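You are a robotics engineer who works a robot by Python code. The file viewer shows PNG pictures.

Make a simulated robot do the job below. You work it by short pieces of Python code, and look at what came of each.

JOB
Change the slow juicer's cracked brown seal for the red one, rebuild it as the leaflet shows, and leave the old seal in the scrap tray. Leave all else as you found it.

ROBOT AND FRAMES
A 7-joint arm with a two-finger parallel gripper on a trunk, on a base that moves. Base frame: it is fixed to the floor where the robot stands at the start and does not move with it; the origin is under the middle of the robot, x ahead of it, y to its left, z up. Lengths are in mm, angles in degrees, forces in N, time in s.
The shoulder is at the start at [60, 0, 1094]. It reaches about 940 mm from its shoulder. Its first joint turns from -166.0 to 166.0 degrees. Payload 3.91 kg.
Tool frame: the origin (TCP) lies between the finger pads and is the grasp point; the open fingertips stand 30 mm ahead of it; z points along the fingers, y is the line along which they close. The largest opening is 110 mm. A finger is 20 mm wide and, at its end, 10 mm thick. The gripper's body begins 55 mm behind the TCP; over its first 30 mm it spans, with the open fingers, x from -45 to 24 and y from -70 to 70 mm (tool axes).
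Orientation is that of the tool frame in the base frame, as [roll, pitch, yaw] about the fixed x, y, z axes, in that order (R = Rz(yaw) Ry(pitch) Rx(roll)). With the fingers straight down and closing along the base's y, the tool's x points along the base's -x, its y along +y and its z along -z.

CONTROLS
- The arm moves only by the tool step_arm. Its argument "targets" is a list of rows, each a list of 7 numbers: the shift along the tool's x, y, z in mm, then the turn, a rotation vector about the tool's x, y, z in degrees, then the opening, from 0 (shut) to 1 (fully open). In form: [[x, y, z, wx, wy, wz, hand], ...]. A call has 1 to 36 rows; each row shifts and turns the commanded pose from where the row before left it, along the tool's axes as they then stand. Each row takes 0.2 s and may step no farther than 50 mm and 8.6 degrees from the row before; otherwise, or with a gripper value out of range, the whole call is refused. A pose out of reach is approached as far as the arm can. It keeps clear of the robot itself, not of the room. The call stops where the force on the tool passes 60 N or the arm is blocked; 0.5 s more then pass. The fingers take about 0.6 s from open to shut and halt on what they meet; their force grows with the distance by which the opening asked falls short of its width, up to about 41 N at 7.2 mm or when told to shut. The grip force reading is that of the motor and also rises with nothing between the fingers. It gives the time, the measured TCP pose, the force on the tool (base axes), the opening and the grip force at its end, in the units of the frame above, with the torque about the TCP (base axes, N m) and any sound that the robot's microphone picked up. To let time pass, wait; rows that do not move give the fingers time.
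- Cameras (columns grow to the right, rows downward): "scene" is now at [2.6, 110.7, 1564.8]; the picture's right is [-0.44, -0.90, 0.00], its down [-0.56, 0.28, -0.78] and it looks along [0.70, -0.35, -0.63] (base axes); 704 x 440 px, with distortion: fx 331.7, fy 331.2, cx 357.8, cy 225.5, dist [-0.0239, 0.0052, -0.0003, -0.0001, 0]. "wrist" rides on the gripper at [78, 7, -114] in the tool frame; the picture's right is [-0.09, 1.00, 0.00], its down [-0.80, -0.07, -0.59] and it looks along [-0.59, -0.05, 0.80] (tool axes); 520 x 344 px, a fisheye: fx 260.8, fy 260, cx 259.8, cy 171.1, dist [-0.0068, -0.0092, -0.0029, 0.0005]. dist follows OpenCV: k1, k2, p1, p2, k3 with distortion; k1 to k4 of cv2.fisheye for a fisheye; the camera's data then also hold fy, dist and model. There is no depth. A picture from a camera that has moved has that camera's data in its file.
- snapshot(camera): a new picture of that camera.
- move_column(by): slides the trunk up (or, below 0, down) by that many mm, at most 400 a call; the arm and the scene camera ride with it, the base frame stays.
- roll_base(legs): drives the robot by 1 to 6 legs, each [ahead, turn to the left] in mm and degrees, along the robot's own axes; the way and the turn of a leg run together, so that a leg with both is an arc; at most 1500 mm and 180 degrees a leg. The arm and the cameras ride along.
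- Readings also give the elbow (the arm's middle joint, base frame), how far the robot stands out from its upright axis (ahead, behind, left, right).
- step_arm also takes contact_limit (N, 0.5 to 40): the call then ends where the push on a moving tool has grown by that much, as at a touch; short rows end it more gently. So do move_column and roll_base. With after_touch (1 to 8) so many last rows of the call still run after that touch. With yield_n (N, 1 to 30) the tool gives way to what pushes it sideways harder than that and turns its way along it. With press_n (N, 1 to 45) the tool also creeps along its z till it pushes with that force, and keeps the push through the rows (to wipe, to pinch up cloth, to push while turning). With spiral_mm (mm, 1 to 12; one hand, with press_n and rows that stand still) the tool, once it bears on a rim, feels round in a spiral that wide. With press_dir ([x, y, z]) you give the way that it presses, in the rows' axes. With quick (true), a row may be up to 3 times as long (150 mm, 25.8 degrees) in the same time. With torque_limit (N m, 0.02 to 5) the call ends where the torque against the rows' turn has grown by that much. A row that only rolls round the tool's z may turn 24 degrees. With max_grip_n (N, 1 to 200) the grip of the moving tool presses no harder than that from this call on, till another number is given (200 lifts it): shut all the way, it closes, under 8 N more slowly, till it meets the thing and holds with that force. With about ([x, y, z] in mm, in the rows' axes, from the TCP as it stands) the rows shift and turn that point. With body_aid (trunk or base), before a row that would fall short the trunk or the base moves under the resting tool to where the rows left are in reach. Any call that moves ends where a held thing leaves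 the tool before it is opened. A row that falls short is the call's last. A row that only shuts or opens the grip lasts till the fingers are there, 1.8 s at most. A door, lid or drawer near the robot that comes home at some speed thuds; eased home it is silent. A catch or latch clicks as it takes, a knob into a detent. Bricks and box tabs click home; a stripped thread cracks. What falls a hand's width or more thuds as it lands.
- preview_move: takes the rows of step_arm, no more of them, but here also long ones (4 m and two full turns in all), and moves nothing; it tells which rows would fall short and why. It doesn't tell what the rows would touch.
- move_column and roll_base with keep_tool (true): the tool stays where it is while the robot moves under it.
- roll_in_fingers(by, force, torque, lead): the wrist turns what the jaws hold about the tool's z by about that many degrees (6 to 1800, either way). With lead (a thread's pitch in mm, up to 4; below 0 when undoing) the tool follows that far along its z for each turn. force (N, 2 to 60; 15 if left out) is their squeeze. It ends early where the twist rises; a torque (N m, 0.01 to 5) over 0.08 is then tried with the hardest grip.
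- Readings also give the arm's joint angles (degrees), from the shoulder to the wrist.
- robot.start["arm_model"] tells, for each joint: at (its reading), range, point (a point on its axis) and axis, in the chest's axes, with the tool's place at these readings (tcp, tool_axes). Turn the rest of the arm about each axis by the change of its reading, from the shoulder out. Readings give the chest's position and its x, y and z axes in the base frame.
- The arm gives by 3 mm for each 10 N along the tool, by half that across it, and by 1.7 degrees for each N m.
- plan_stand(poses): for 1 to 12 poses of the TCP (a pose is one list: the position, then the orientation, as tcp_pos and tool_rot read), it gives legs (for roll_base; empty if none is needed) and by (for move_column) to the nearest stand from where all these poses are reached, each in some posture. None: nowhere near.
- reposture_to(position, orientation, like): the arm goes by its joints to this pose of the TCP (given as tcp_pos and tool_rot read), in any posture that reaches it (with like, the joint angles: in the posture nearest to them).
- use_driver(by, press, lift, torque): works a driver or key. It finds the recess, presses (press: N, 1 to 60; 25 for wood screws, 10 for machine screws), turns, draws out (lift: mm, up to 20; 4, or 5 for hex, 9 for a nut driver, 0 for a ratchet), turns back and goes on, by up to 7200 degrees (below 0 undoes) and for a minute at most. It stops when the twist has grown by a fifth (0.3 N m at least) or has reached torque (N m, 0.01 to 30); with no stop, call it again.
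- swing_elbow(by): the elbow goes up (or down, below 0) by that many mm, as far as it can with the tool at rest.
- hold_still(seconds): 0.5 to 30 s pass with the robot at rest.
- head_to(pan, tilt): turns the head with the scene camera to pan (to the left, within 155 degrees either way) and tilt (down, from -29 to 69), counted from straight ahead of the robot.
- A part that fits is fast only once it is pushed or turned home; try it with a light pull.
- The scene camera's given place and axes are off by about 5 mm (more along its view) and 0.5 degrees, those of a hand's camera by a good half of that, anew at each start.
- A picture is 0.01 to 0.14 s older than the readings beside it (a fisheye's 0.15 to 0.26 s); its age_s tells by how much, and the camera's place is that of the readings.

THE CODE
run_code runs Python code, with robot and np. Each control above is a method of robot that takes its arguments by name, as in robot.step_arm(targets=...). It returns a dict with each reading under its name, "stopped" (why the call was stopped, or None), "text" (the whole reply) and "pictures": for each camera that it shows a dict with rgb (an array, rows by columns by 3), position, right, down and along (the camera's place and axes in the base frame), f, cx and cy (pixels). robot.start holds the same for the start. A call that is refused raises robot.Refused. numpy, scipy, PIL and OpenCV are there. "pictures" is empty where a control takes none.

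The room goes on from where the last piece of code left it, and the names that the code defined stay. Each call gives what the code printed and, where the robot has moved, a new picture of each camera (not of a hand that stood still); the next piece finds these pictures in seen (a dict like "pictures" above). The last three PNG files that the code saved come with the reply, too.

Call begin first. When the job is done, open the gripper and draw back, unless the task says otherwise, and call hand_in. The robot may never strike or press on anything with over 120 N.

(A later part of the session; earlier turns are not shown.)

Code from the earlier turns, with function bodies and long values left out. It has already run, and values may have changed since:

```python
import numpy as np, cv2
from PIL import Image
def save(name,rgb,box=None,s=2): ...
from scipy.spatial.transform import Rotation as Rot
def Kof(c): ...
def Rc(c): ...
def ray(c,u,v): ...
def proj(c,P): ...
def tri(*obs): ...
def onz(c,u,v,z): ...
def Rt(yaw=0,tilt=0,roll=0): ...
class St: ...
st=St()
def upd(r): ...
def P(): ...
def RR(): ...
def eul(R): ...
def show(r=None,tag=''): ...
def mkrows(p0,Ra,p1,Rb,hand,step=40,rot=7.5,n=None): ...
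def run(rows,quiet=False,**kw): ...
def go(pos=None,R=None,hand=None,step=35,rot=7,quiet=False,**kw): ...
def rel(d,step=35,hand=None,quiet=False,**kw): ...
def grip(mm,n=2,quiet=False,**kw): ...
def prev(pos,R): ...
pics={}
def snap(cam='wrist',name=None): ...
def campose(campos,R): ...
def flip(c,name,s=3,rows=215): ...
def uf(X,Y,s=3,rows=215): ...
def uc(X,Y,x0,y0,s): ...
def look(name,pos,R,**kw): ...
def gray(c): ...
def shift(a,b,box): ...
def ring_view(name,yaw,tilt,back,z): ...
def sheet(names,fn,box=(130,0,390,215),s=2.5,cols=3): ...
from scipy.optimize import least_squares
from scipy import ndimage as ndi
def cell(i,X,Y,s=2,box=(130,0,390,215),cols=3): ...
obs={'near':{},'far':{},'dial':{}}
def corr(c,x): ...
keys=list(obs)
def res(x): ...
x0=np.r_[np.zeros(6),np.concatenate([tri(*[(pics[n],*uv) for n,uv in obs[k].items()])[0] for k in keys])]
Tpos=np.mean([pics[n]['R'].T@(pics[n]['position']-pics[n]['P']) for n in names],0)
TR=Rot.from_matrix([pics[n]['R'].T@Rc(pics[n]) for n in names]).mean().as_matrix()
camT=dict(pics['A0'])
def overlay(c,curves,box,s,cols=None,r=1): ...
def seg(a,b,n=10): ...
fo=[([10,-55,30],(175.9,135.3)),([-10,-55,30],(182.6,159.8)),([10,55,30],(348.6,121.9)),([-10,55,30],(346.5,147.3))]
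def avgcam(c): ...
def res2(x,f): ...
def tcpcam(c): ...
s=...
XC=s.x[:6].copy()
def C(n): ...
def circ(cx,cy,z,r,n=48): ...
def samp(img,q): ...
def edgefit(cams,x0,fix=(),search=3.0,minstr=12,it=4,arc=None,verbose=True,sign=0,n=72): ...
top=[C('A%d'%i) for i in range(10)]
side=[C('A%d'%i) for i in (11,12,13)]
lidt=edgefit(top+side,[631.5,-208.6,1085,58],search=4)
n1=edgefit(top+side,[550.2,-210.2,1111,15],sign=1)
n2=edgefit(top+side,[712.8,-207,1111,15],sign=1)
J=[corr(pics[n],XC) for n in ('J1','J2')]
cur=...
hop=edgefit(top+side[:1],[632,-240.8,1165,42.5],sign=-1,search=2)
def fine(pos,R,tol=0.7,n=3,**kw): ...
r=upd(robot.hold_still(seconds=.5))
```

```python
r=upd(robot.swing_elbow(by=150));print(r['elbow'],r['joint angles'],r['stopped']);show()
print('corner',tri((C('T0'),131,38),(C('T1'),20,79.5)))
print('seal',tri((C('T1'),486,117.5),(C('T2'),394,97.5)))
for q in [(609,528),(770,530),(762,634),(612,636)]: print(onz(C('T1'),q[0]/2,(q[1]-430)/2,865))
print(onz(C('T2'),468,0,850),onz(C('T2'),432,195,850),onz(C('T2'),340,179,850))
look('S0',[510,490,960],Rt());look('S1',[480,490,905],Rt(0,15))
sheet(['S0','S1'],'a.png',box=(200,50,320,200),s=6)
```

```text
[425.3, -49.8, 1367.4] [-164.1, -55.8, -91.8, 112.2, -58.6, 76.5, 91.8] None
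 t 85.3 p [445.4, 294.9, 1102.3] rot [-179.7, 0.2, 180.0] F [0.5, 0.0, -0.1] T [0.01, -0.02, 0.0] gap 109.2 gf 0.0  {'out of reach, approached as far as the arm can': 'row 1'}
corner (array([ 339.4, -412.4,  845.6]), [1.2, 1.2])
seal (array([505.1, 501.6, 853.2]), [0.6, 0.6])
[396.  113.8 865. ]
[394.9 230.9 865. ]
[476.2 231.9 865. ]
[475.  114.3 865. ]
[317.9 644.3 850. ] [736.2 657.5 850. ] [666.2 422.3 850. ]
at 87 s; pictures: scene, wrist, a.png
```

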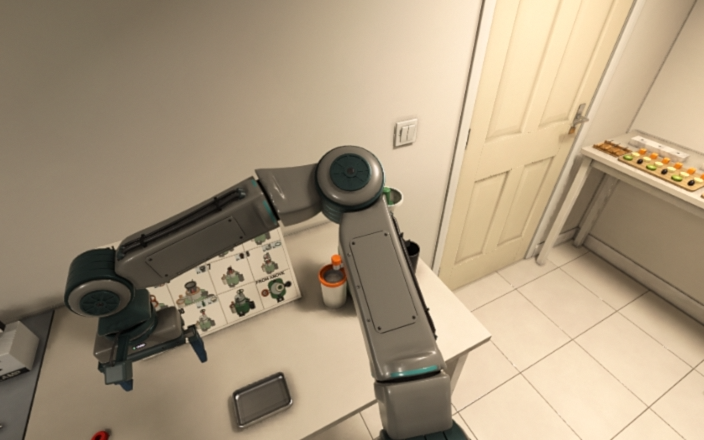

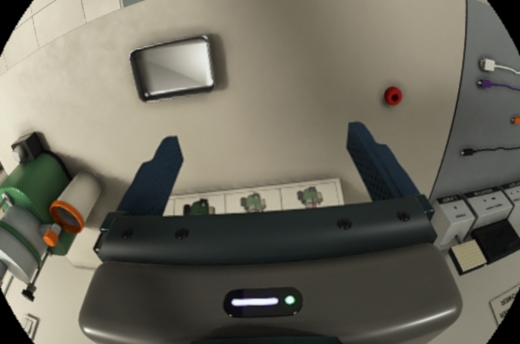

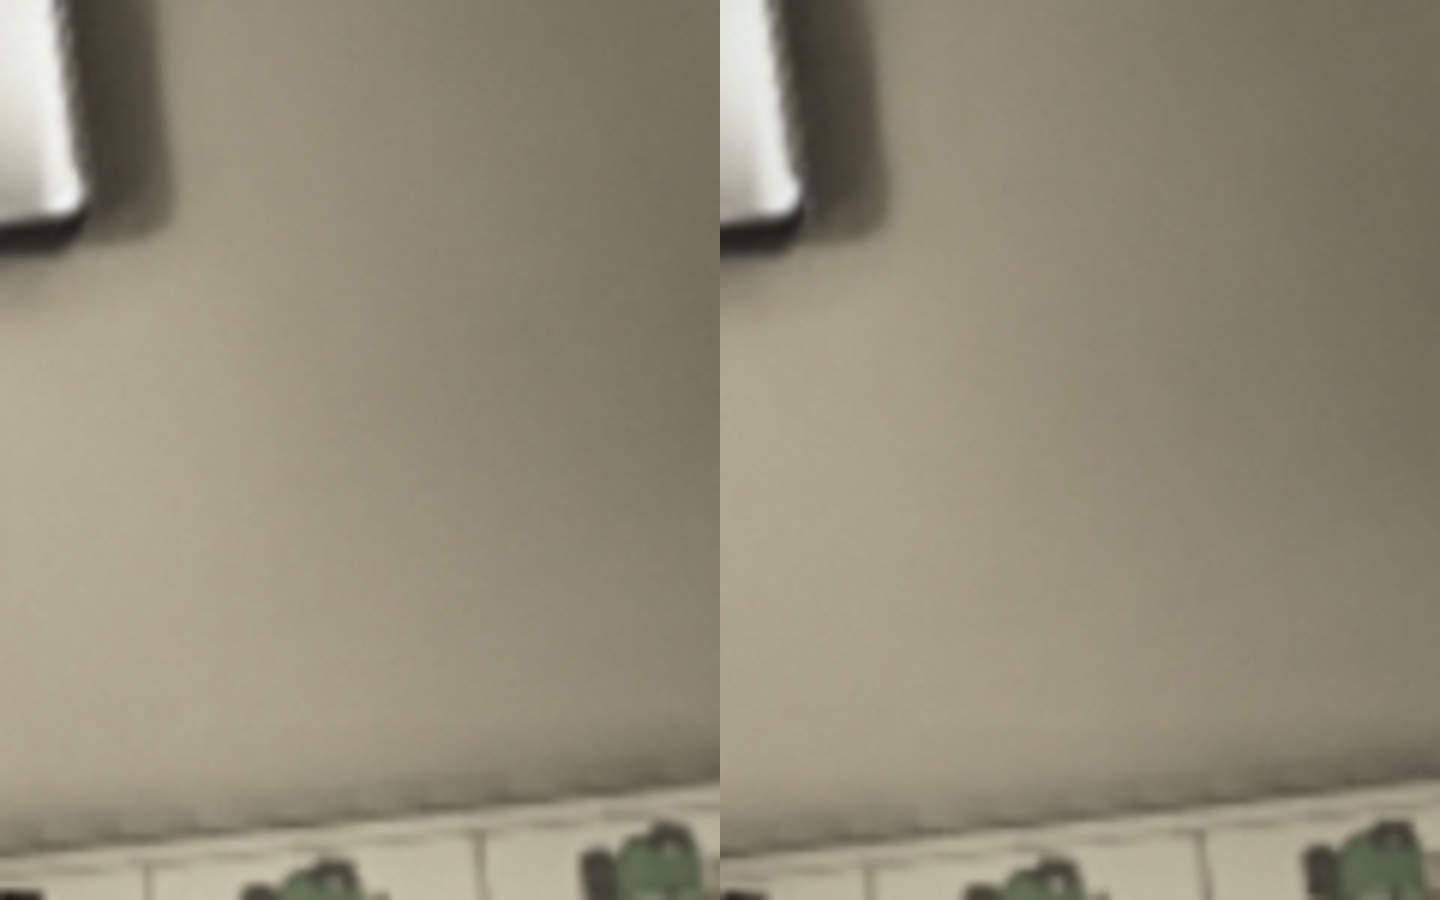

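```python
def run(rows,quiet=False,**kw):
    for i in range(0,len(rows),36):
        r=upd(robot.step_arm(targets=rows[i:i+36],**kw))
        short=[k for k in r if 'reach' in k or 'short' in k]
        if r['stopped'] or short: break
    st.hand=rows[-1][6]
    if not quiet or r['stopped'] or short: show(r)
    if short: print(r['joint angles']); raise RuntimeError('fell short')
    return r
def jj(): print('J',st.r['joint angles'],'elbow',st.r['elbow'],'trunk',st.r['trunk travel left (down, up)'])
go([440,150,1200],Rt());jj()
go([450,0,1340],Rt());jj()
try:
    r=upd(robot.reposture_to(position=[480,0,1340],orientation=[180,0,180],like=[0,10,0,90,0,80,0]));show();jj()
except robot.Refused as e: print(e)
```

```text
t 89.0 p [442.0, 147.1, 1197.6] rot [179.6, 0.1, 180.0] F [0.4, 0.6, -0.8] T [-0.05, 0.03, 0.01] gap 109.2 gf 0.0  {"joints allow a turn about the tool's z of": [220.0, -260.0]}
J [-134.2, -55.4, -69.1, 119.1, -50.4, 88.5, 79.5] elbow [347.5, -195.9, 1383.8] trunk [-604.0, 6.0]
 t 90.6 p [449.7, 1.4, 1340.2] rot [179.9, 0.0, 180.0] F [0.3, -0.3, -1.0] T [-0.03, 0.01, -0.01] gap 109.2 gf 0.0  {"joints allow a turn about the tool's z of": [160.0, -230.0]}
J [-106.0, -45.3, -57.2, 103.2, -37.6, 102.2, 49.1] elbow [210.1, -236.4, 1443.6] trunk [-604.0, 6.0]
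 t 94.8 p [480.7, -0.3, 1341.2] rot [180.0, 0.0, 179.7] F [-0.2, -0.6, -0.4] T [0.02, 0.02, 0.02] gap 109.2 gf 0.0  
J [-9.2, -3.1, -8.8, 98.5, -0.5, 84.6, 0.7] elbow [128.6, -1.4, 1540.7] trunk [-604.0, 6.0]
at 95 s; pictures: scene, wrist
```

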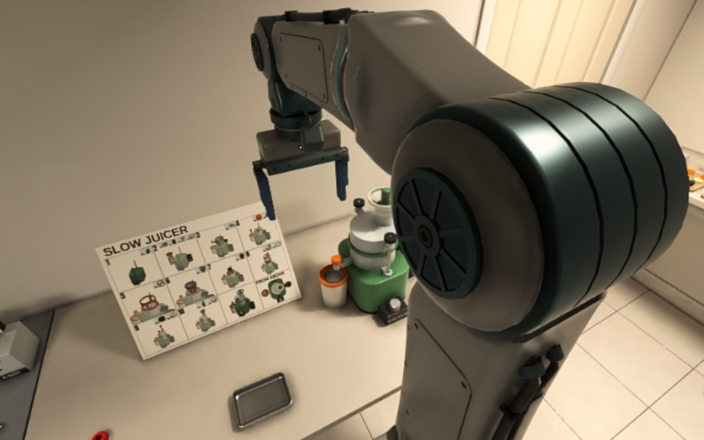

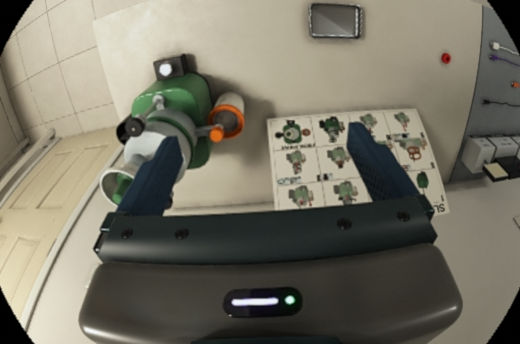

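```python
go([480,400,1100],Rt());jj()
look('S0',[505,500,960],Rt());jj();look('S1',[490,500,900],Rt(0,15));look('S2',[500,490,910],Rt(60,0));jj()
sheet(['S0','S1','S2'],'a.png',box=(200,50,320,200),s=4.3)
```

```text
t 98.1 p [477.1, 399.6, 1097.7] rot [180.0, 0.1, -179.7] F [0.1, 0.7, -0.1] T [-0.01, 0.01, 0.02] gap 109.2 gf 0.0  {"joints allow a turn about the tool's z of": [170.0, -260.0]}
J [-40.1, 31.6, 10.4, 92.2, -6.5, 56.7, 52.3] elbow [281.0, 154.4, 1462.4] trunk [-604.0, 6.0]
J [-47.1, 55.6, 8.5, 71.5, -8.6, 53.7, 56.8] elbow [333.9, 249.4, 1342.0] trunk [-604.0, 6.0]
J [-39.0, 60.7, 21.7, 73.9, -25.0, 50.3, 6.6] elbow [375.2, 228.8, 1315.5] trunk [-604.0, 6.0]
at 104 s; pictures: scene, wrist, a.png
```

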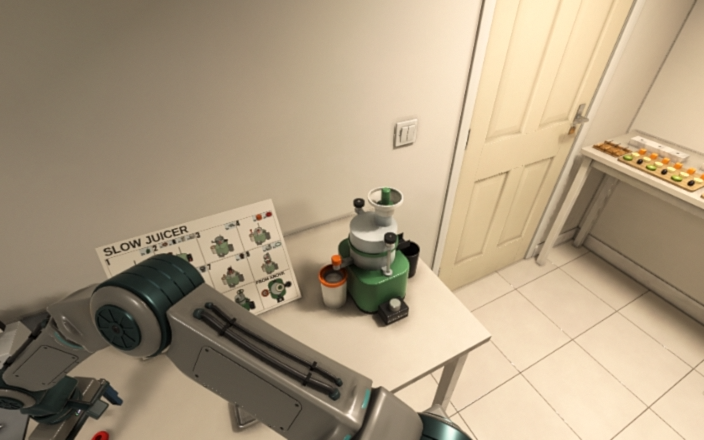

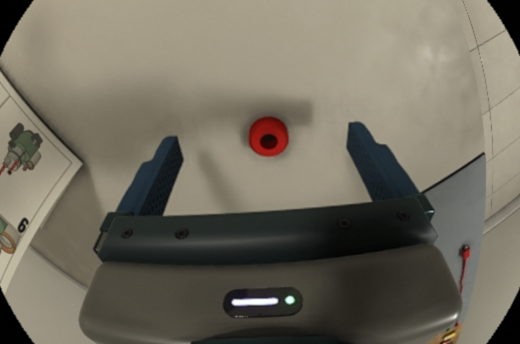

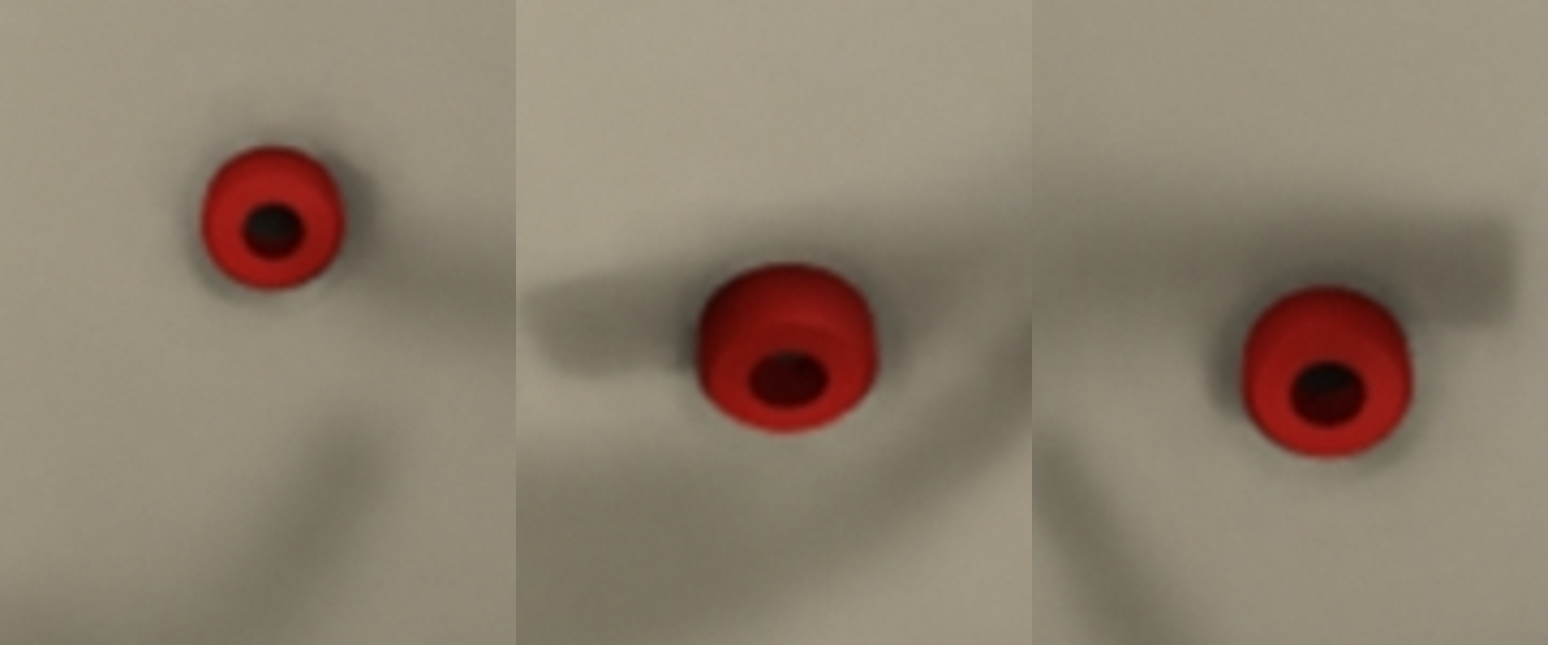

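```python
b=(200,50,320,200)
h=tri((C('S0'),*uc(273,231,200,50,4.3)),(C('S1'),*uc(789-516,380,200,50,4.3)),(C('S2'),*uc(1329-1032,394,200,50,4.3)));print(h)
sc=[C('S0'),C('S1'),C('S2')]
SEAL=edgefit(sc,[*h[0],6],sign=1,search=2)
edgefit(sc,[*h[0],14],sign=1,search=2,arc=(-1,-0.1))
edgefit(sc,[*SEAL[:2],849,14],fix=(0,1),sign=1,search=3,arc=(0.2,1))
go([480,400,1100],Rt());go([470,0,1280],Rt());go([600,-240,1280],Rt());jj()
r=upd(robot.swing_elbow(by=-60));jj()
```

```text
(array([504.9, 501.5, 861.9]), [0.6, 0.2, 0.5])
[504.95 501.47 861.78   6.25] n 216 med 0.25
[505.06 501.43 858.68  14.71] n 102 med 0.25
[504.95 501.47 849.28  14.27] n 95 med 0.24
 t 106.7 p [477.7, 398.0, 1100.6] rot [179.6, 0.0, 179.8] F [0.0, 0.4, -0.4] T [-0.02, 0.04, -0.04] gap 109.2 gf 0.0  {"joints allow a turn about the tool's z of": [170.0, -260.0]}
 t 109.8 p [471.3, -0.6, 1285.6] rot [-179.7, 0.2, -179.8] F [-0.1, 0.3, -0.1] T [0.01, 0.0, -0.04] gap 109.2 gf 0.0  {"joints allow a turn about the tool's z of": [170.0, -170.0]}
 t 111.8 p [599.6, -237.5, 1277.2] rot [-179.9, -0.2, -179.9] F [-0.2, -0.5, 0.0] T [-0.02, 0.05, 0.0] gap 109.2 gf 0.1  {"joints allow a turn about the tool's z of": [230.0, -150.0]}
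J [15.0, 25.3, -16.4, 72.8, 6.8, 83.1, -30.9] elbow [293.9, -60.5, 1486.8] trunk [-604.0, 6.0]
J [-14.9, 44.1, -78.6, 72.8, 42.9, 94.5, -55.2] elbow [379.0, 32.8, 1426.6] trunk [-604.0, 6.0]
at 114 s; pictures: scene, wrist
```

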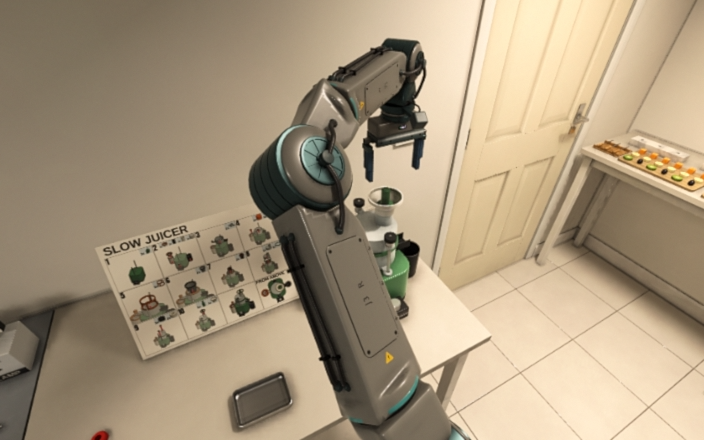

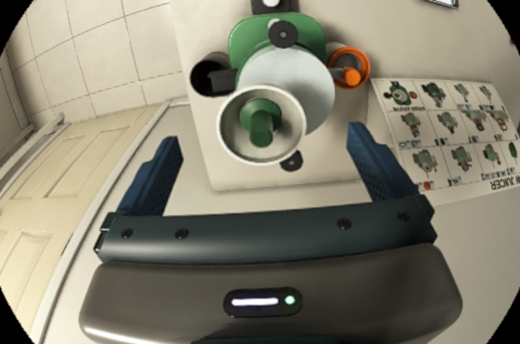

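```python
go([560,-240,1330],Rt(),quiet=True)
r=upd(robot.reposture_to(position=[560,-240,1330],orientation=[180,0,180],like=[65,35,65,73,-35,94,0]));show();jj()
fine([631.9,-240.7,1235],Rt(),hand=40/110);show();jj()
fine([631.9,-240.7,1191],Rt(),step=12,contact_limit=5);show()
c=look('p0',[631.9,-240.7,1191],Rt());show()
```

```text
t 119.2 p [560.5, -241.0, 1329.8] rot [180.0, -0.1, -179.8] F [0.7, -0.7, 0.1] T [0.04, -0.02, 0.0] gap 109.2 gf 0.2  
J [68.3, 30.3, 66.1, 72.6, -27.5, 93.7, -7.5] elbow [218.3, -175.7, 1479.6] trunk [-604.0, 6.0]
 t 121.6 p [631.5, -241.3, 1234.0] rot [-179.9, 0.0, 180.0] F [-0.4, -0.8, 0.1] T [0.02, 0.02, -0.01] gap 40.7 gf 0.1  {"joints allow a turn about the tool's z of": [190.0, -180.0]}
J [57.4, 41.4, 60.1, 71.0, -35.1, 86.0, -2.1] elbow [281.2, -204.3, 1432.8] trunk [-604.0, 6.0]
 t 125.1 p [630.6, -238.7, 1192.1] rot [180.0, 0.0, 180.0] F [-0.3, 0.7, 0.3] T [-0.01, 0.01, -0.04] gap 40.7 gf 0.0  {"joints allow a turn about the tool's z of": [190.0, -190.0]}
 t 125.6 p [632.6, -243.0, 1189.7] rot [180.0, 0.0, 180.0] F [0.0, 0.1, 0.3] T [0.03, 0.01, 0.02] gap 40.7 gf 0.1  {"joints allow a turn about the tool's z of": [190.0, -190.0]}
at 126 s; pictures: scene, wrist
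```

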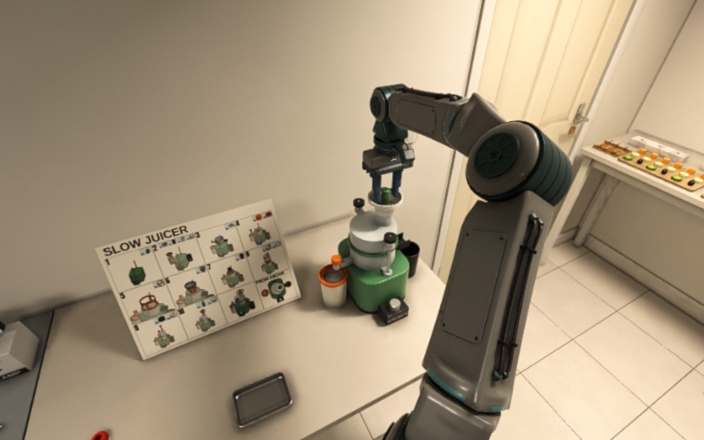

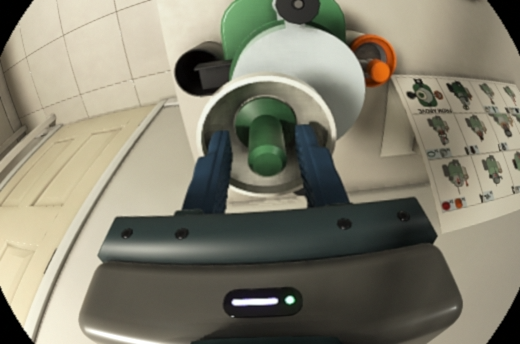

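```python
box=(245,100,292,178)
ref=snap('wrist')
def tst(d,n=1,**kw):
    r=run([[*(np.array(d)/n).tolist(),0,0,0,st.hand]]*n,quiet=True,**kw)
    r2=upd(robot.hold_still(seconds=0.5));c=snap('wrist')
    print(d,r['time_s'],r['tcp_pos'],r2['tcp_pos'],r2['tool_rot'],'cam',(c['position']-RR()@Tpos).round(1),'img',shift(ref,c,box)*0.56,r2['joint angles'])
tst([0,0,0]);tst([0,0,0]);tst([0,1,0]);tst([0,1,0]);tst([0,1,0]);tst([0,0,0]);tst([0,-1,0]);tst([0,-1,0]);tst([0,-1,0]);tst([0,2,0]);tst([0,.3,0]);tst([0,.3,0]);tst([0,0,0],3);tst([1,0,0]);tst([-1,0,0]);tst([0,0,-1]);tst([0,0,1])
```

```text
[0, 0, 0] 126.4 [632.4, -242.5, 1189.9] [632.4, -242.5, 1189.9] [180.0, 0.0, 180.0] cam [ 632.7 -242.2 1191.3] img [-0.05  0.01] [57.9, 42.7, 58.2, 76.2, -35.9, 80.1, -1.0]
[0, 0, 0] 127.2 [632.4, -242.5, 1189.9] [632.4, -242.5, 1189.9] [180.0, 0.0, 180.0] cam [ 632.7 -242.2 1191.3] img [-0.04  0.01] [57.9, 42.7, 58.2, 76.2, -35.9, 80.1, -1.0]
[0, 1, 0] 128.3 [633.4, -241.7, 1190.5] [633.4, -241.8, 1190.5] [180.0, 0.0, 180.0] cam [ 632.9 -241.4 1188.6] img [-0.8  -0.27] [57.8, 42.7, 58.2, 76.1, -35.9, 80.1, -0.9]
[0, 1, 0] 129.3 [632.8, -239.5, 1190.6] [632.9, -239.5, 1190.7] [180.0, 0.0, 180.0] cam [ 631.1 -240.5 1188.9] img [-1.12  0.46] [57.9, 42.6, 58.2, 76.4, -35.8, 79.9, -0.9]
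[0, 1, 0] 130.3 [634.2, -238.5, 1189.9] [634.0, -238.7, 1190.0] [180.0, 0.0, 180.0] cam [ 633.  -239.5 1190.3] img [-2.7  -0.11] [57.7, 42.6, 58.2, 76.4, -35.8, 79.9, -0.7]
[0, 0, 0] 131.1 [634.0, -238.6, 1190.0] [634.0, -238.7, 1190.0] [180.0, 0.0, 180.0] cam [ 633.  -239.5 1190.4] img [-2.68 -0.09] [57.7, 42.6, 58.2, 76.4, -35.8, 79.9, -0.7]
[0, -1, 0] 132.1 [632.8, -239.8, 1190.9] [632.8, -239.7, 1190.9] [180.0, 0.0, 180.0] cam [ 632.7 -240.  1191.6] img [-1.84 -0.38] [57.8, 42.5, 58.2, 76.2, -35.8, 80.0, -0.8]
[0, -1, 0] 133.1 [632.4, -240.7, 1190.3] [632.4, -240.6, 1190.3] [180.0, 0.0, 180.0] cam [ 631.8 -240.3 1189.4] img [-0.87  0.49] [57.9, 42.6, 58.1, 76.4, -35.8, 79.9, -0.9]
[0, -1, 0] 134.3 [634.0, -243.2, 1191.4] [634.0, -243.1, 1191.5] [180.0, 0.0, 180.0] cam [ 632.6 -242.6 1190.7] img [ 0.57 -0.54] [57.8, 42.7, 58.0, 75.9, -35.8, 80.1, -1.1]
[0, 2, 0] 135.3 [631.8, -240.3, 1190.1] [631.8, -240.4, 1190.2] [180.0, 0.0, 180.0] cam [ 631.5 -241.  1190.8] img [-1.11  0.19] [57.8, 42.5, 58.1, 76.3, -35.7, 79.9, -0.9]
[0, 0.3, 0] 136.1 [631.9, -240.4, 1190.2] [631.9, -240.4, 1190.2] [180.0, 0.0, 180.0] cam [ 631.5 -241.  1190.8] img [-1.11  0.18] [57.8, 42.5, 58.1, 76.3, -35.7, 79.9, -0.9]
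[0, 0.3, 0] 137.1 [632.4, -240.3, 1190.7] [632.4, -240.4, 1190.7] [180.0, 0.0, 180.0] cam [ 633.  -239.8 1190.1] img [-1.85 -0.04] [57.7, 42.5, 58.1, 76.3, -35.7, 79.9, -0.9]
[0, 0, 0] 138.3 [632.4, -240.4, 1190.7] [632.4, -240.4, 1190.7] [180.0, 0.0, 180.0] cam [ 633.  -239.8 1190.2] img [-1.84 -0.04] [57.7, 42.5, 58.1, 76.3, -35.7, 79.9, -0.9]
[1, 0, 0] 139.4 [631.3, -238.8, 1189.8] [631.4, -238.8, 1189.9] [180.0, 0.0, 180.0] cam [ 631.  -239.6 1189.7] img [-2.28  1.06] [57.9, 42.3, 58.1, 76.7, -35.6, 79.7, -0.8]
[-1, 0, 0] 140.4 [632.2, -240.3, 1190.3] [632.0, -240.2, 1190.3] [180.0, 0.0, 180.0] cam [ 632.5 -240.9 1189.7] img [-1.84  0.41] [57.7, 42.5, 58.0, 76.4, -35.7, 79.8, -0.9]
[0, 0, -1] 141.4 [632.6, -240.5, 1190.7] [632.6, -240.5, 1190.8] [180.0, 0.0, 180.0] cam [ 631.6 -240.6 1190.9] img [-1.76 -0.32] [57.7, 42.4, 58.0, 76.3, -35.6, 80.0, -0.9]
[0, 0, 1] 142.1 [632.6, -240.5, 1190.7] [632.6, -240.5, 1190.7] [180.0, 0.0, 180.0] cam [ 631.6 -240.6 1190.9] img [-1.74 -0.28] [57.7, 42.4, 58.0, 76.3, -35.6, 80.0, -0.9]
at 143 s; pictures: scene, wrist
```

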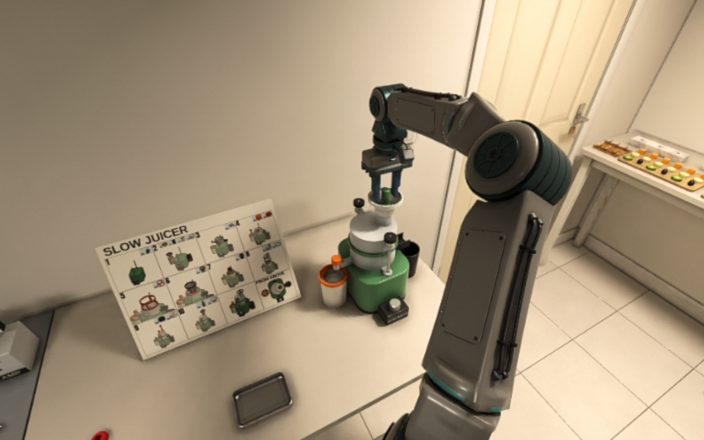

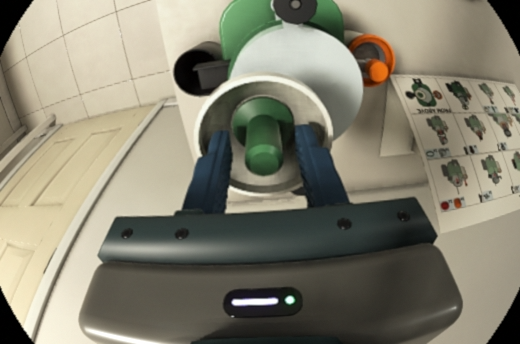

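```python
def Pm(): return np.array(st.r['tcp_pos'],float)
def Rm(): return Rot.from_euler('xyz',st.r['tool_rot'],degrees=True).as_matrix()
def reset(): st.p=Pm();st.R=Rm();st.vp=0.5;st.vr=0.02
reset();st.p=np.array([632.4,-240.2,1190.5]);st.vp=0.1;st.vr=0.005
def P(): return st.p.copy()
def RR(): return st.R.copy()
log=[]
def show(r=None,tag=''):
    r=r or st.r
    ex={k:v for k,v in r.items() if k not in ('text','pictures','stopped','time_s','tcp_pos','tool_rot','force','wrist_torque','finger_gap','finger_force','joint angles','elbow','trunk travel left (down, up)','robot x, y, heading','stands out','chest position','chest axes','head pan, tilt','arm_model',"joints allow a turn about the tool's z of")}
    print(tag,'t',r['time_s'],'est',st.p.round(1),'p',r['tcp_pos'],'rot',r['tool_rot'],'F',r['force'],'T',r['wrist_torque'],'gap',r['finger_gap'],'gf',r['finger_force'],'STOP:'+str(r['stopped']) if r['stopped'] else '',ex if ex else '')
def run(rows,quiet=False,**kw):
    for i in range(0,len(rows),36):
        ch=rows[i:i+36]
        r=upd(robot.step_arm(targets=ch,**kw))
        short=[k for k in r if 'reach' in k or 'short' in k]
        st.hand=ch[-1][6]
        if r['stopped'] or short or any(k in kw for k in ('press_n','yield_n','about')):
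            Rk=st.R.copy();norot=np.abs(np.array(ch)[:,3:6]).sum()<0.01 and 'yield_n' not in kw
            reset()
            if norot: st.R=Rk
            break
        dist=0;rot=0
        for w in ch:
            st.p=st.p+st.R@np.array(w[:3]);st.R=st.R@Rot.from_rotvec(w[3:6],degrees=True).as_matrix()
            dist+=np.linalg.norm(w[:3]);rot+=np.linalg.norm(w[3:6])
        st.vp+=(0.003*dist)**2+(0.005*rot)**2+0.005;st.vr+=(0.002*rot)**2+(0.0002*dist)**2+1e-4
        if (dist>0.8 or rot>0.5) and np.linalg.norm(r['force'])<3.5:
            e=Pm()-st.p
            if np.linalg.norm(e)>4: st.vp+=e@e; print('  large innovation',e.round(1))
            k=st.vp/(st.vp+0.6);st.p=st.p+k*e;st.vp*=1-k
            er=Rot.from_matrix(st.R.T@Rm()).as_rotvec(degrees=True)
            if np.linalg.norm(er)>1: st.vr+=er@er; print('  large rot innovation',er.round(1))
            k=st.vr/(st.vr+0.025);st.R=st.R@Rot.from_rotvec(k*er,degrees=True).as_matrix();st.vr*=1-k
    log.append((r['time_s'],st.p.copy(),r['tcp_pos'],r['force'],r['finger_gap']))
    if not quiet or r['stopped'] or short: show(r)
    if short: print(r['joint angles']); raise RuntimeError('fell short')
    return r
def still(t=0.8,quiet=False):
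    r=upd(robot.hold_still(seconds=t))
    if not quiet: print('  still: p',r['tcp_pos'],r['tool_rot'],'meanF',r.get('mean force'),'T',r['wrist_torque'],'gap',r['finger_gap'],{k:v for k,v in r.items() if 'sound' in k or 'heard' in k} or '')
    return np.array(r['mean force'])
def shot(name=None):
    robot.hold_still(seconds=0.5)
    c=dict(robot.snapshot(camera='wrist')['pictures']['wrist'])
    c['P']=(2*P()+Pm())/3;c['R']=Rot.from_matrix([RR(),RR(),Rm()]).mean().as_matrix()
    if name: pics[name]=c
    return c
def look(name,pos,R,**kw):
    go(pos,R,quiet=True,**kw);return shot(name)
def fine(pos,R,tol=0.4,n=3,**kw):
    for i in range(n):
        r=go(pos,R,quiet=True,**kw)
        if r['stopped'] or (np.linalg.norm(P()-pos)<tol): break
    return r
def sview(name,box=(330,120,450,330),s=4):
    c=snap('scene',name);return c
G={}
fine([631.9,-240.6,1190.5],Rt())
still()
grip(0,n=6,max_grip_n=20);still();G['pusher']=(P(),RR());shot('pg')
r=rel([0,0,10],step=3,contact_limit=6);still()
if not r['stopped']:
    r=rel([0,0,50],step=10,contact_limit=6);still()
c=snap('scene');save('a.png',c['rgb'],(320,100,450,300),4)
```

```text
still: p [631.7, -239.9, 1190.5] [180.0, 0.0, 180.0] meanF [0.24, 0.09, -0.05] T [-0.01, 0.0, -0.02] gap 40.7 
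 t 146.3 est [ 631.9 -240.6 1190.5] p [631.7, -240.4, 1189.8] rot [180.0, 0.0, 180.0] F [0.0, 0.1, 0.1] T [-0.02, 0.02, 0.0] gap 21.0 gf 18.1  {'mean force': [-0.14, 0.15, 0.2]}
  still: p [631.7, -240.4, 1189.8] [180.0, 0.0, 180.0] meanF [0.02, -0.18, 0.13] T [-0.01, 0.02, 0.03] gap 21.0 
 t 148.8 est [ 631.9 -240.4 1200.3] p [631.6, -239.3, 1199.2] rot [180.0, 0.0, 180.0] F [0.1, -0.1, -0.1] T [0.01, 0.01, 0.01] gap 21.0 gf 18.3  
  still: p [631.6, -239.5, 1199.3] [180.0, 0.0, 180.0] meanF [-0.28, -0.08, -0.3] T [0.0, 0.01, -0.02] gap 21.0 
 t 152.0 est [ 631.5 -240.3 1250.2] p [629.8, -239.6, 1249.6] rot [180.0, 0.0, 180.0] F [0.4, 0.5, 0.1] T [-0.03, -0.01, 0.0] gap 21.0 gf 16.7  
  still: p [629.8, -239.9, 1249.5] [180.0, 0.0, 180.0] meanF [0.03, 0.11, -0.45] T [-0.01, 0.02, 0.0] gap 21.0
at 153 s; pictures: scene, wrist, a.png
```

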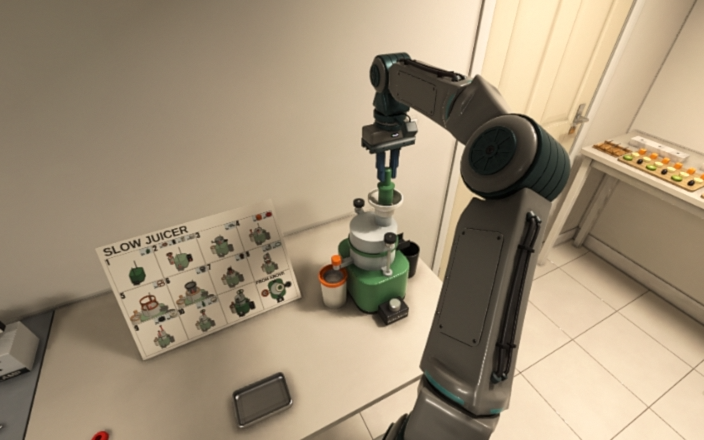

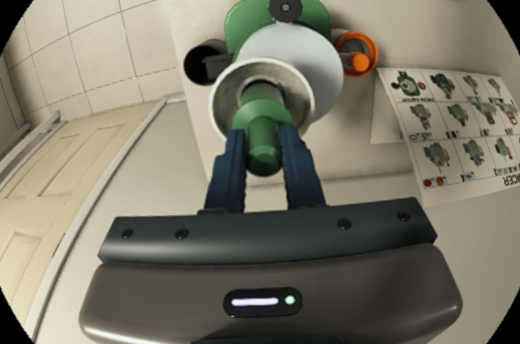

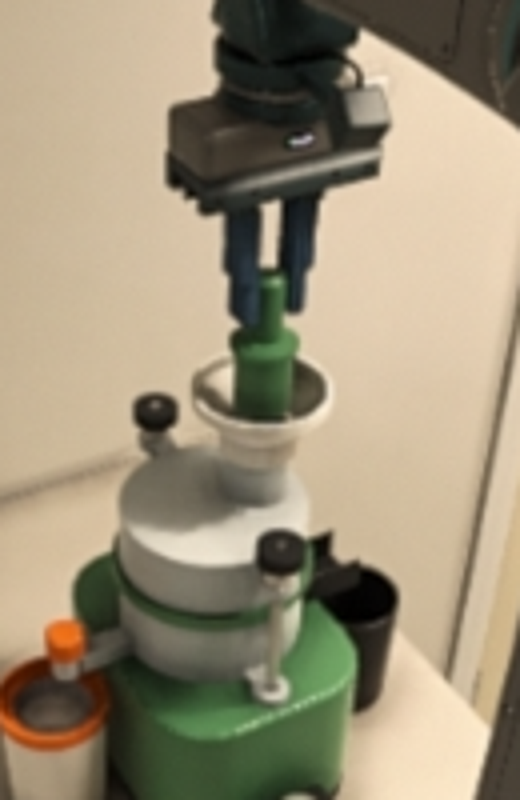

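```python
r=go([631.9,-240.6,1305],Rt(),step=10,contact_limit=6)
c=snap('scene');save('a.png',c['rgb'],(320,80,450,260),5)
for z in range(1160,1310,10): print(z,((proj(c,[631.9,-240.6,z])[0]+.5-[320,80])*5).round())
```

```text
t 155.5 est [ 632.  -240.6 1305.2] p [632.3, -240.8, 1305.9] rot [180.0, 0.0, 180.0] F [-0.7, -0.3, -0.2] T [0.02, 0.01, -0.02] gap 21.0 gf 17.2  
1160 [307. 608.]
1170 [308. 591.]
1180 [309. 574.]
1190 [310. 557.]
1200 [311. 539.]
1210 [312. 521.]
1220 [313. 503.]
1230 [314. 485.]
1240 [315. 466.]
1250 [316. 447.]
1260 [317. 428.]
1270 [318. 408.]
1280 [319. 388.]
1290 [320. 368.]
1300 [321. 347.]
at 155 s; pictures: scene, wrist, a.png
```

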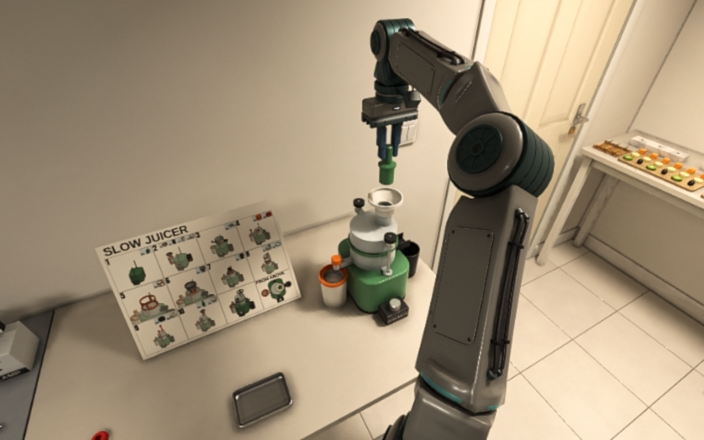

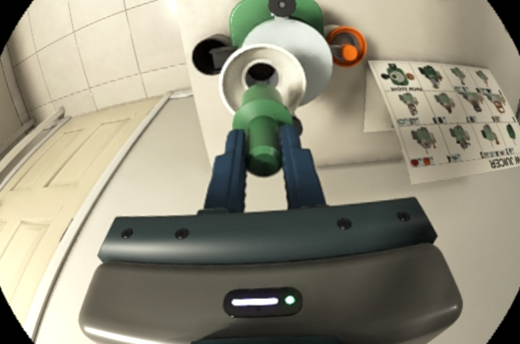

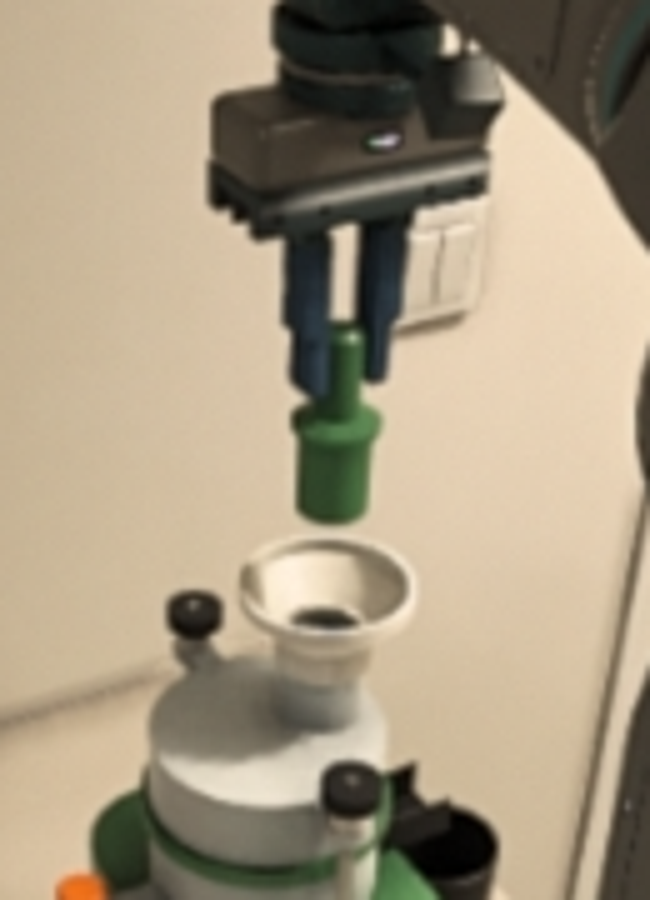

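```python
PK={}
def down(dz,step=2,lim=3,quiet=False):
    # straight down along base z until touch
    return run(mkrows(P(),RR(),P()+[0,0,-dz],RR(),st.hand,step=step),quiet,contact_limit=lim)
go([430,-340,1290],Rt(),quiet=True);fine([400,-340,965],Rt());jj()
r=down(30);still()
```

```text
J [86.4, 43.8, 46.9, 117.0, -49.8, 41.4, -7.2] elbow [154.5, -278.8, 1415.4] trunk [-604.0, 6.0]
 t 163.4 est [ 401.3 -341.7  947.6] p [401.3, -341.7, 947.6] rot [180.0, 0.0, 180.0] F [0.2, 0.7, 0.8] T [0.0, 0.0, 0.02] gap 21.0 gf 17.8 STOP:stopped in row 11: the force on the tool changed by as much as was asked; the commanded pose now lies on the row's line, as far along as the tool got {'stopped in row 11': "the force on the tool changed by as much as was asked; the commanded pose now lies on the row's line, as far along as the tool got"}
  still: p [401.3, -341.7, 947.6] [180.0, 0.0, 180.0] meanF [0.32, -0.16, 0.27] T [-0.02, -0.05, 0.02] gap 21.0
at 164 s; pictures: scene, wrist
```

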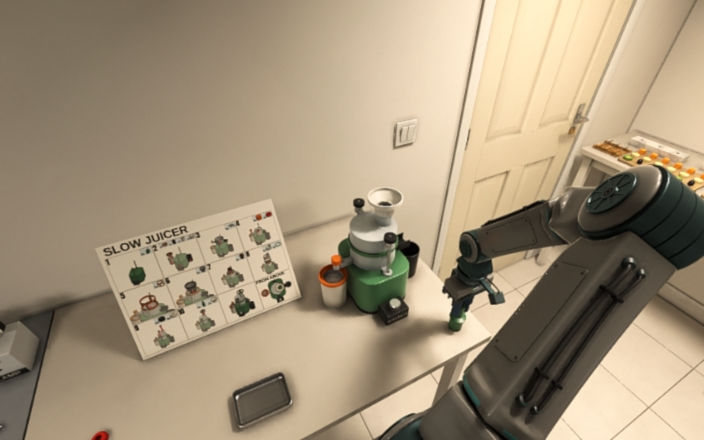

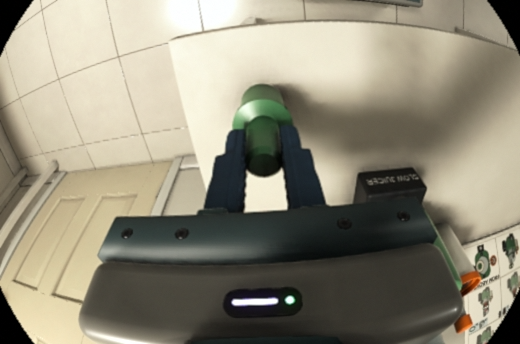

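```python
import re
_run0=run
def run(rows,quiet=False,**kw):
    p0,R0_,vp,vr=P(),RR(),st.vp,st.vr
    r=_run0(rows,True,**kw) if False else None
    import io,contextlib
    buf=io.StringIO()
    try:
        with contextlib.redirect_stdout(buf): r=_run0(rows,quiet,**kw)
    except Exception:
        print(buf.getvalue());raise
    A=np.array(rows)
    if r['stopped'] and "on the row's line" in r['stopped'] and np.abs(A[:,3:6]).sum()<1.0 and not any(k in kw for k in ('press_n','yield_n','about','after_touch')):
        d=R0_@A[:,:3].sum(0);d/=np.linalg.norm(d)
        st.p=p0+d*(d@(Pm()-p0));st.R=R0_;st.vp=max(vp,0.15);st.vr=vr
        print('  TOUCH t',r['time_s'],'est',st.p.round(1),'p',r['tcp_pos'],r['tool_rot'],'F',r['force'],'T',r['wrist_torque'],'gap',r['finger_gap'],{k:v for k,v in r.items() if 'sound' in k or 'heard' in k or 'micro' in k} or '')
    else: print(buf.getvalue(),end='')
    return r
st.p=np.array([400.2,-340.2,947.6]);st.vp=.2
PK['pusher']=(P(),RR())
grip(45,n=3);shot('pk_pusher')
rel([0,0,60],step=15,quiet=True)
go([430,-320,1260],Rt(),hand=1,quiet=True)
fine([632,-240.6,1240],Rt());shot('h0')
fine([632,-240.6,1180],Rt(),step=12,contact_limit=5);shot('h1');show()
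sheet(['pk_pusher','h0','h1'],'a.png',s=2)
```

```text
t 165.2 est [ 400.2 -340.2  947.6] p [401.3, -341.8, 947.5] rot [180.0, 0.0, 180.0] F [-0.6, -0.3, 0.2] T [0.02, -0.02, 0.03] gap 45.0 gf 0.0  {'mean force': [0.04, -0.09, 0.23]}
  large innovation [ 0.8 -3.9 -2.2]
 t 176.3 est [ 632.  -239.8 1180.1] p [631.9, -238.2, 1180.4] rot [-179.9, 0.0, 180.0] F [0.0, -0.9, 0.1] T [0.0, 0.0, -0.04] gap 109.8 gf 0.1
at 177 s; pictures: scene, wrist, a.png
```

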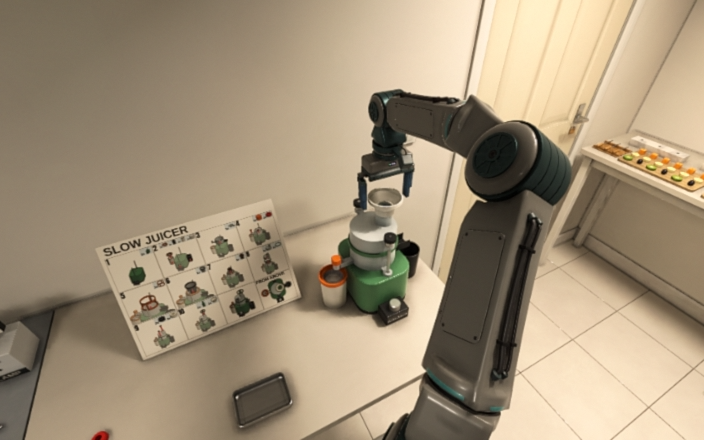

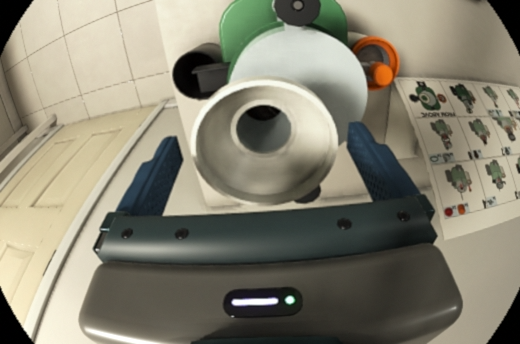

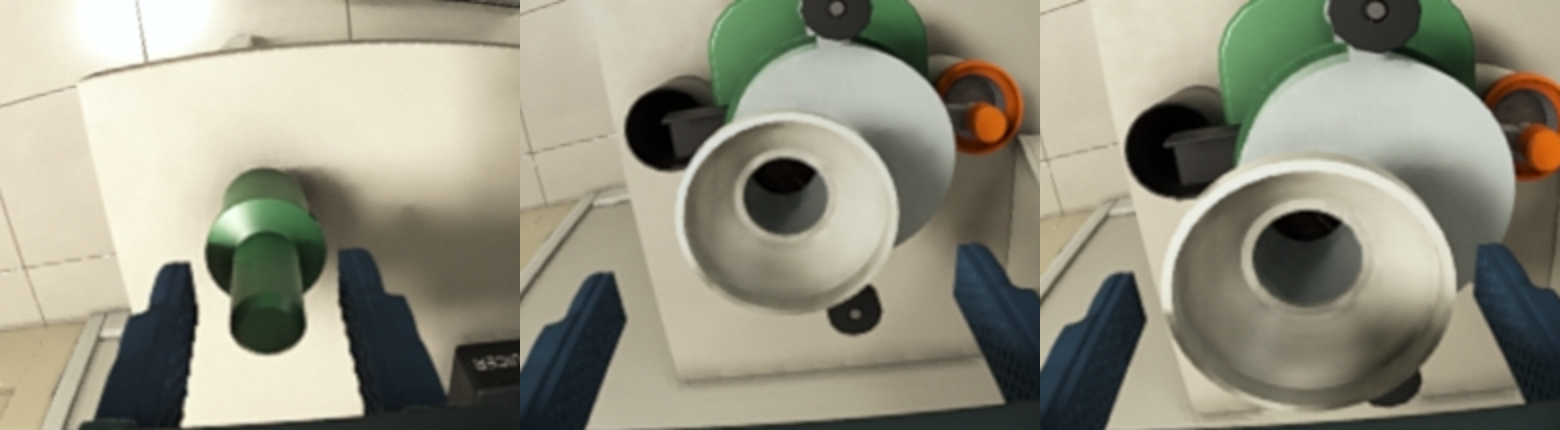

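```python
fine([632,-240.6,1176],Rt(),step=5,contact_limit=5)
grip(0,n=5,max_grip_n=20);still();G['hopper']=(P(),RR());shot('hg')
r=rel([0,0,10],step=2,contact_limit=6);still()
if not r['stopped']:
    r=rel([0,0,35],step=7,contact_limit=6);still()
c=snap('scene');save('a.png',c['rgb'],(330,140,440,270),6)
```

```text
t 180.2 est [ 632.  -240.6 1176. ] p [631.8, -240.8, 1177.3] rot [-179.5, -0.1, -180.0] F [-0.3, -0.6, 1.0] T [-0.02, -0.02, 0.01] gap 87.1 gf 19.0  {'mean force': [-0.13, 0.03, 0.18]}
  still: p [631.8, -240.8, 1177.3] [-179.5, -0.1, -180.0] meanF [0.1, 0.0, -0.08] T [0.01, 0.02, 0.01] gap 87.1 
 t 182.9 est [ 631.8 -240.8 1186.3] p [631.3, -241.7, 1187.5] rot [-179.5, -0.1, -180.0] F [0.6, 0.3, -0.7] T [0.03, 0.0, -0.02] gap 87.1 gf 18.8  
  still: p [631.4, -241.7, 1187.4] [-179.5, -0.1, -180.0] meanF [-0.06, 0.31, -0.31] T [0.0, -0.02, 0.01] gap 87.1 
 t 185.6 est [ 631.6 -240.4 1221.1] p [630.8, -238.4, 1220.3] rot [-179.5, -0.1, -180.0] F [-0.2, 0.3, -0.6] T [0.01, 0.01, -0.03] gap 87.1 gf 19.4  
  still: p [630.7, -238.6, 1220.2] [-179.5, -0.1, -180.0] meanF [-0.21, -0.05, -0.26] T [-0.01, 0.01, 0.04] gap 87.1
at 186 s; pictures: scene, wrist, a.png
```

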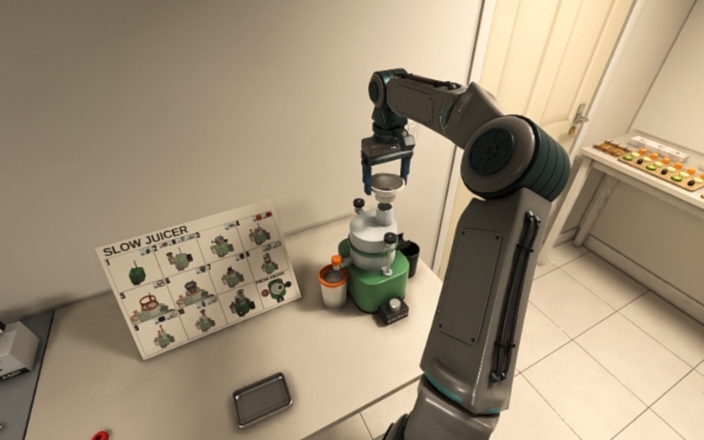

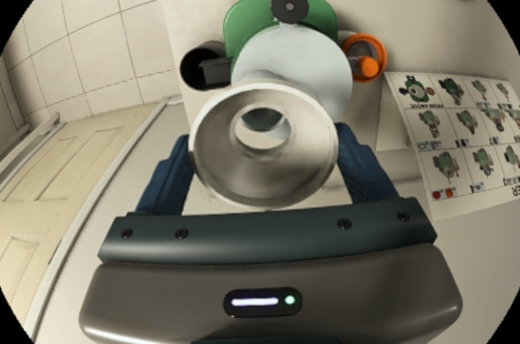

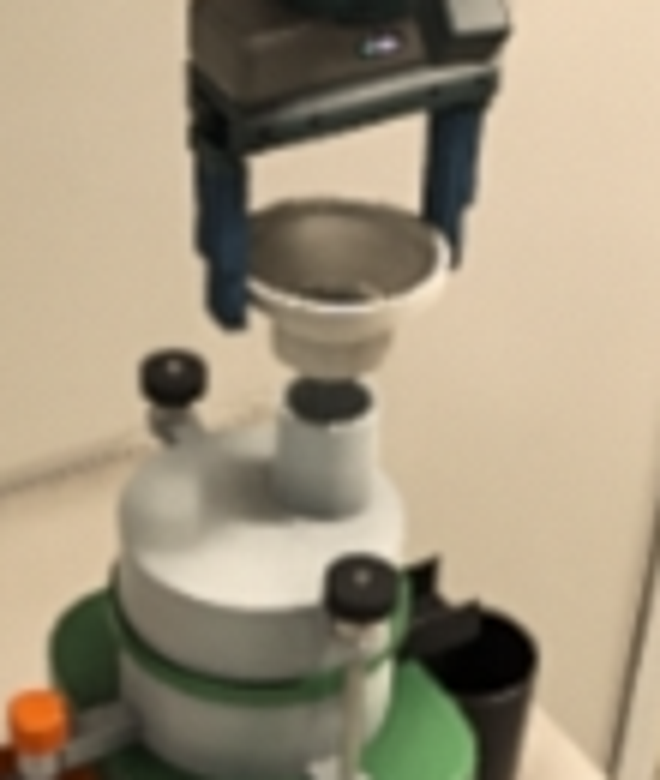

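```python
rel([0,0,30],quiet=True)
go([420,-225,1240],Rt(),quiet=True);fine([405,-225,922],Rt())
r=down(25);still()
if r['stopped']:
    PK['hopper']=(P(),RR());grip(110,n=3);shot('pk_hopper')
    rel([0,0,60],step=15,quiet=True)
    go([430,-215,1180],Rt(),quiet=True)
    fine([550.2,-210.2,1165],Rt(),hand=50/110);shot('n0')
    sheet(['pk_hopper','n0'],'a.png',s=3)
```

```text
large innovation [2.7 5.  0.2]
  large innovation [-3.3 -3.8  4.5]
  TOUCH t 194.2 est [ 405.1 -225.   904.6] p [406.9, -225.1, 904.6] [-179.9, 0.0, 180.0] F [0.8, -0.1, 0.5] T [-0.02, -0.01, 0.02] gap 87.1 
  still: p [406.9, -225.1, 904.6] [-179.9, 0.0, 180.0] meanF [0.06, 0.19, 0.62] T [-0.03, -0.01, 0.01] gap 87.1 
 t 196.0 est [ 405.1 -225.   904.6] p [406.9, -225.1, 904.5] rot [-179.9, 0.0, 180.0] F [-0.6, 0.9, -0.7] T [-0.01, 0.01, 0.01] gap 109.9 gf 0.0  {'mean force': [-0.24, -0.17, 0.15]}
at 203 s; pictures: scene, wrist, a.png
```

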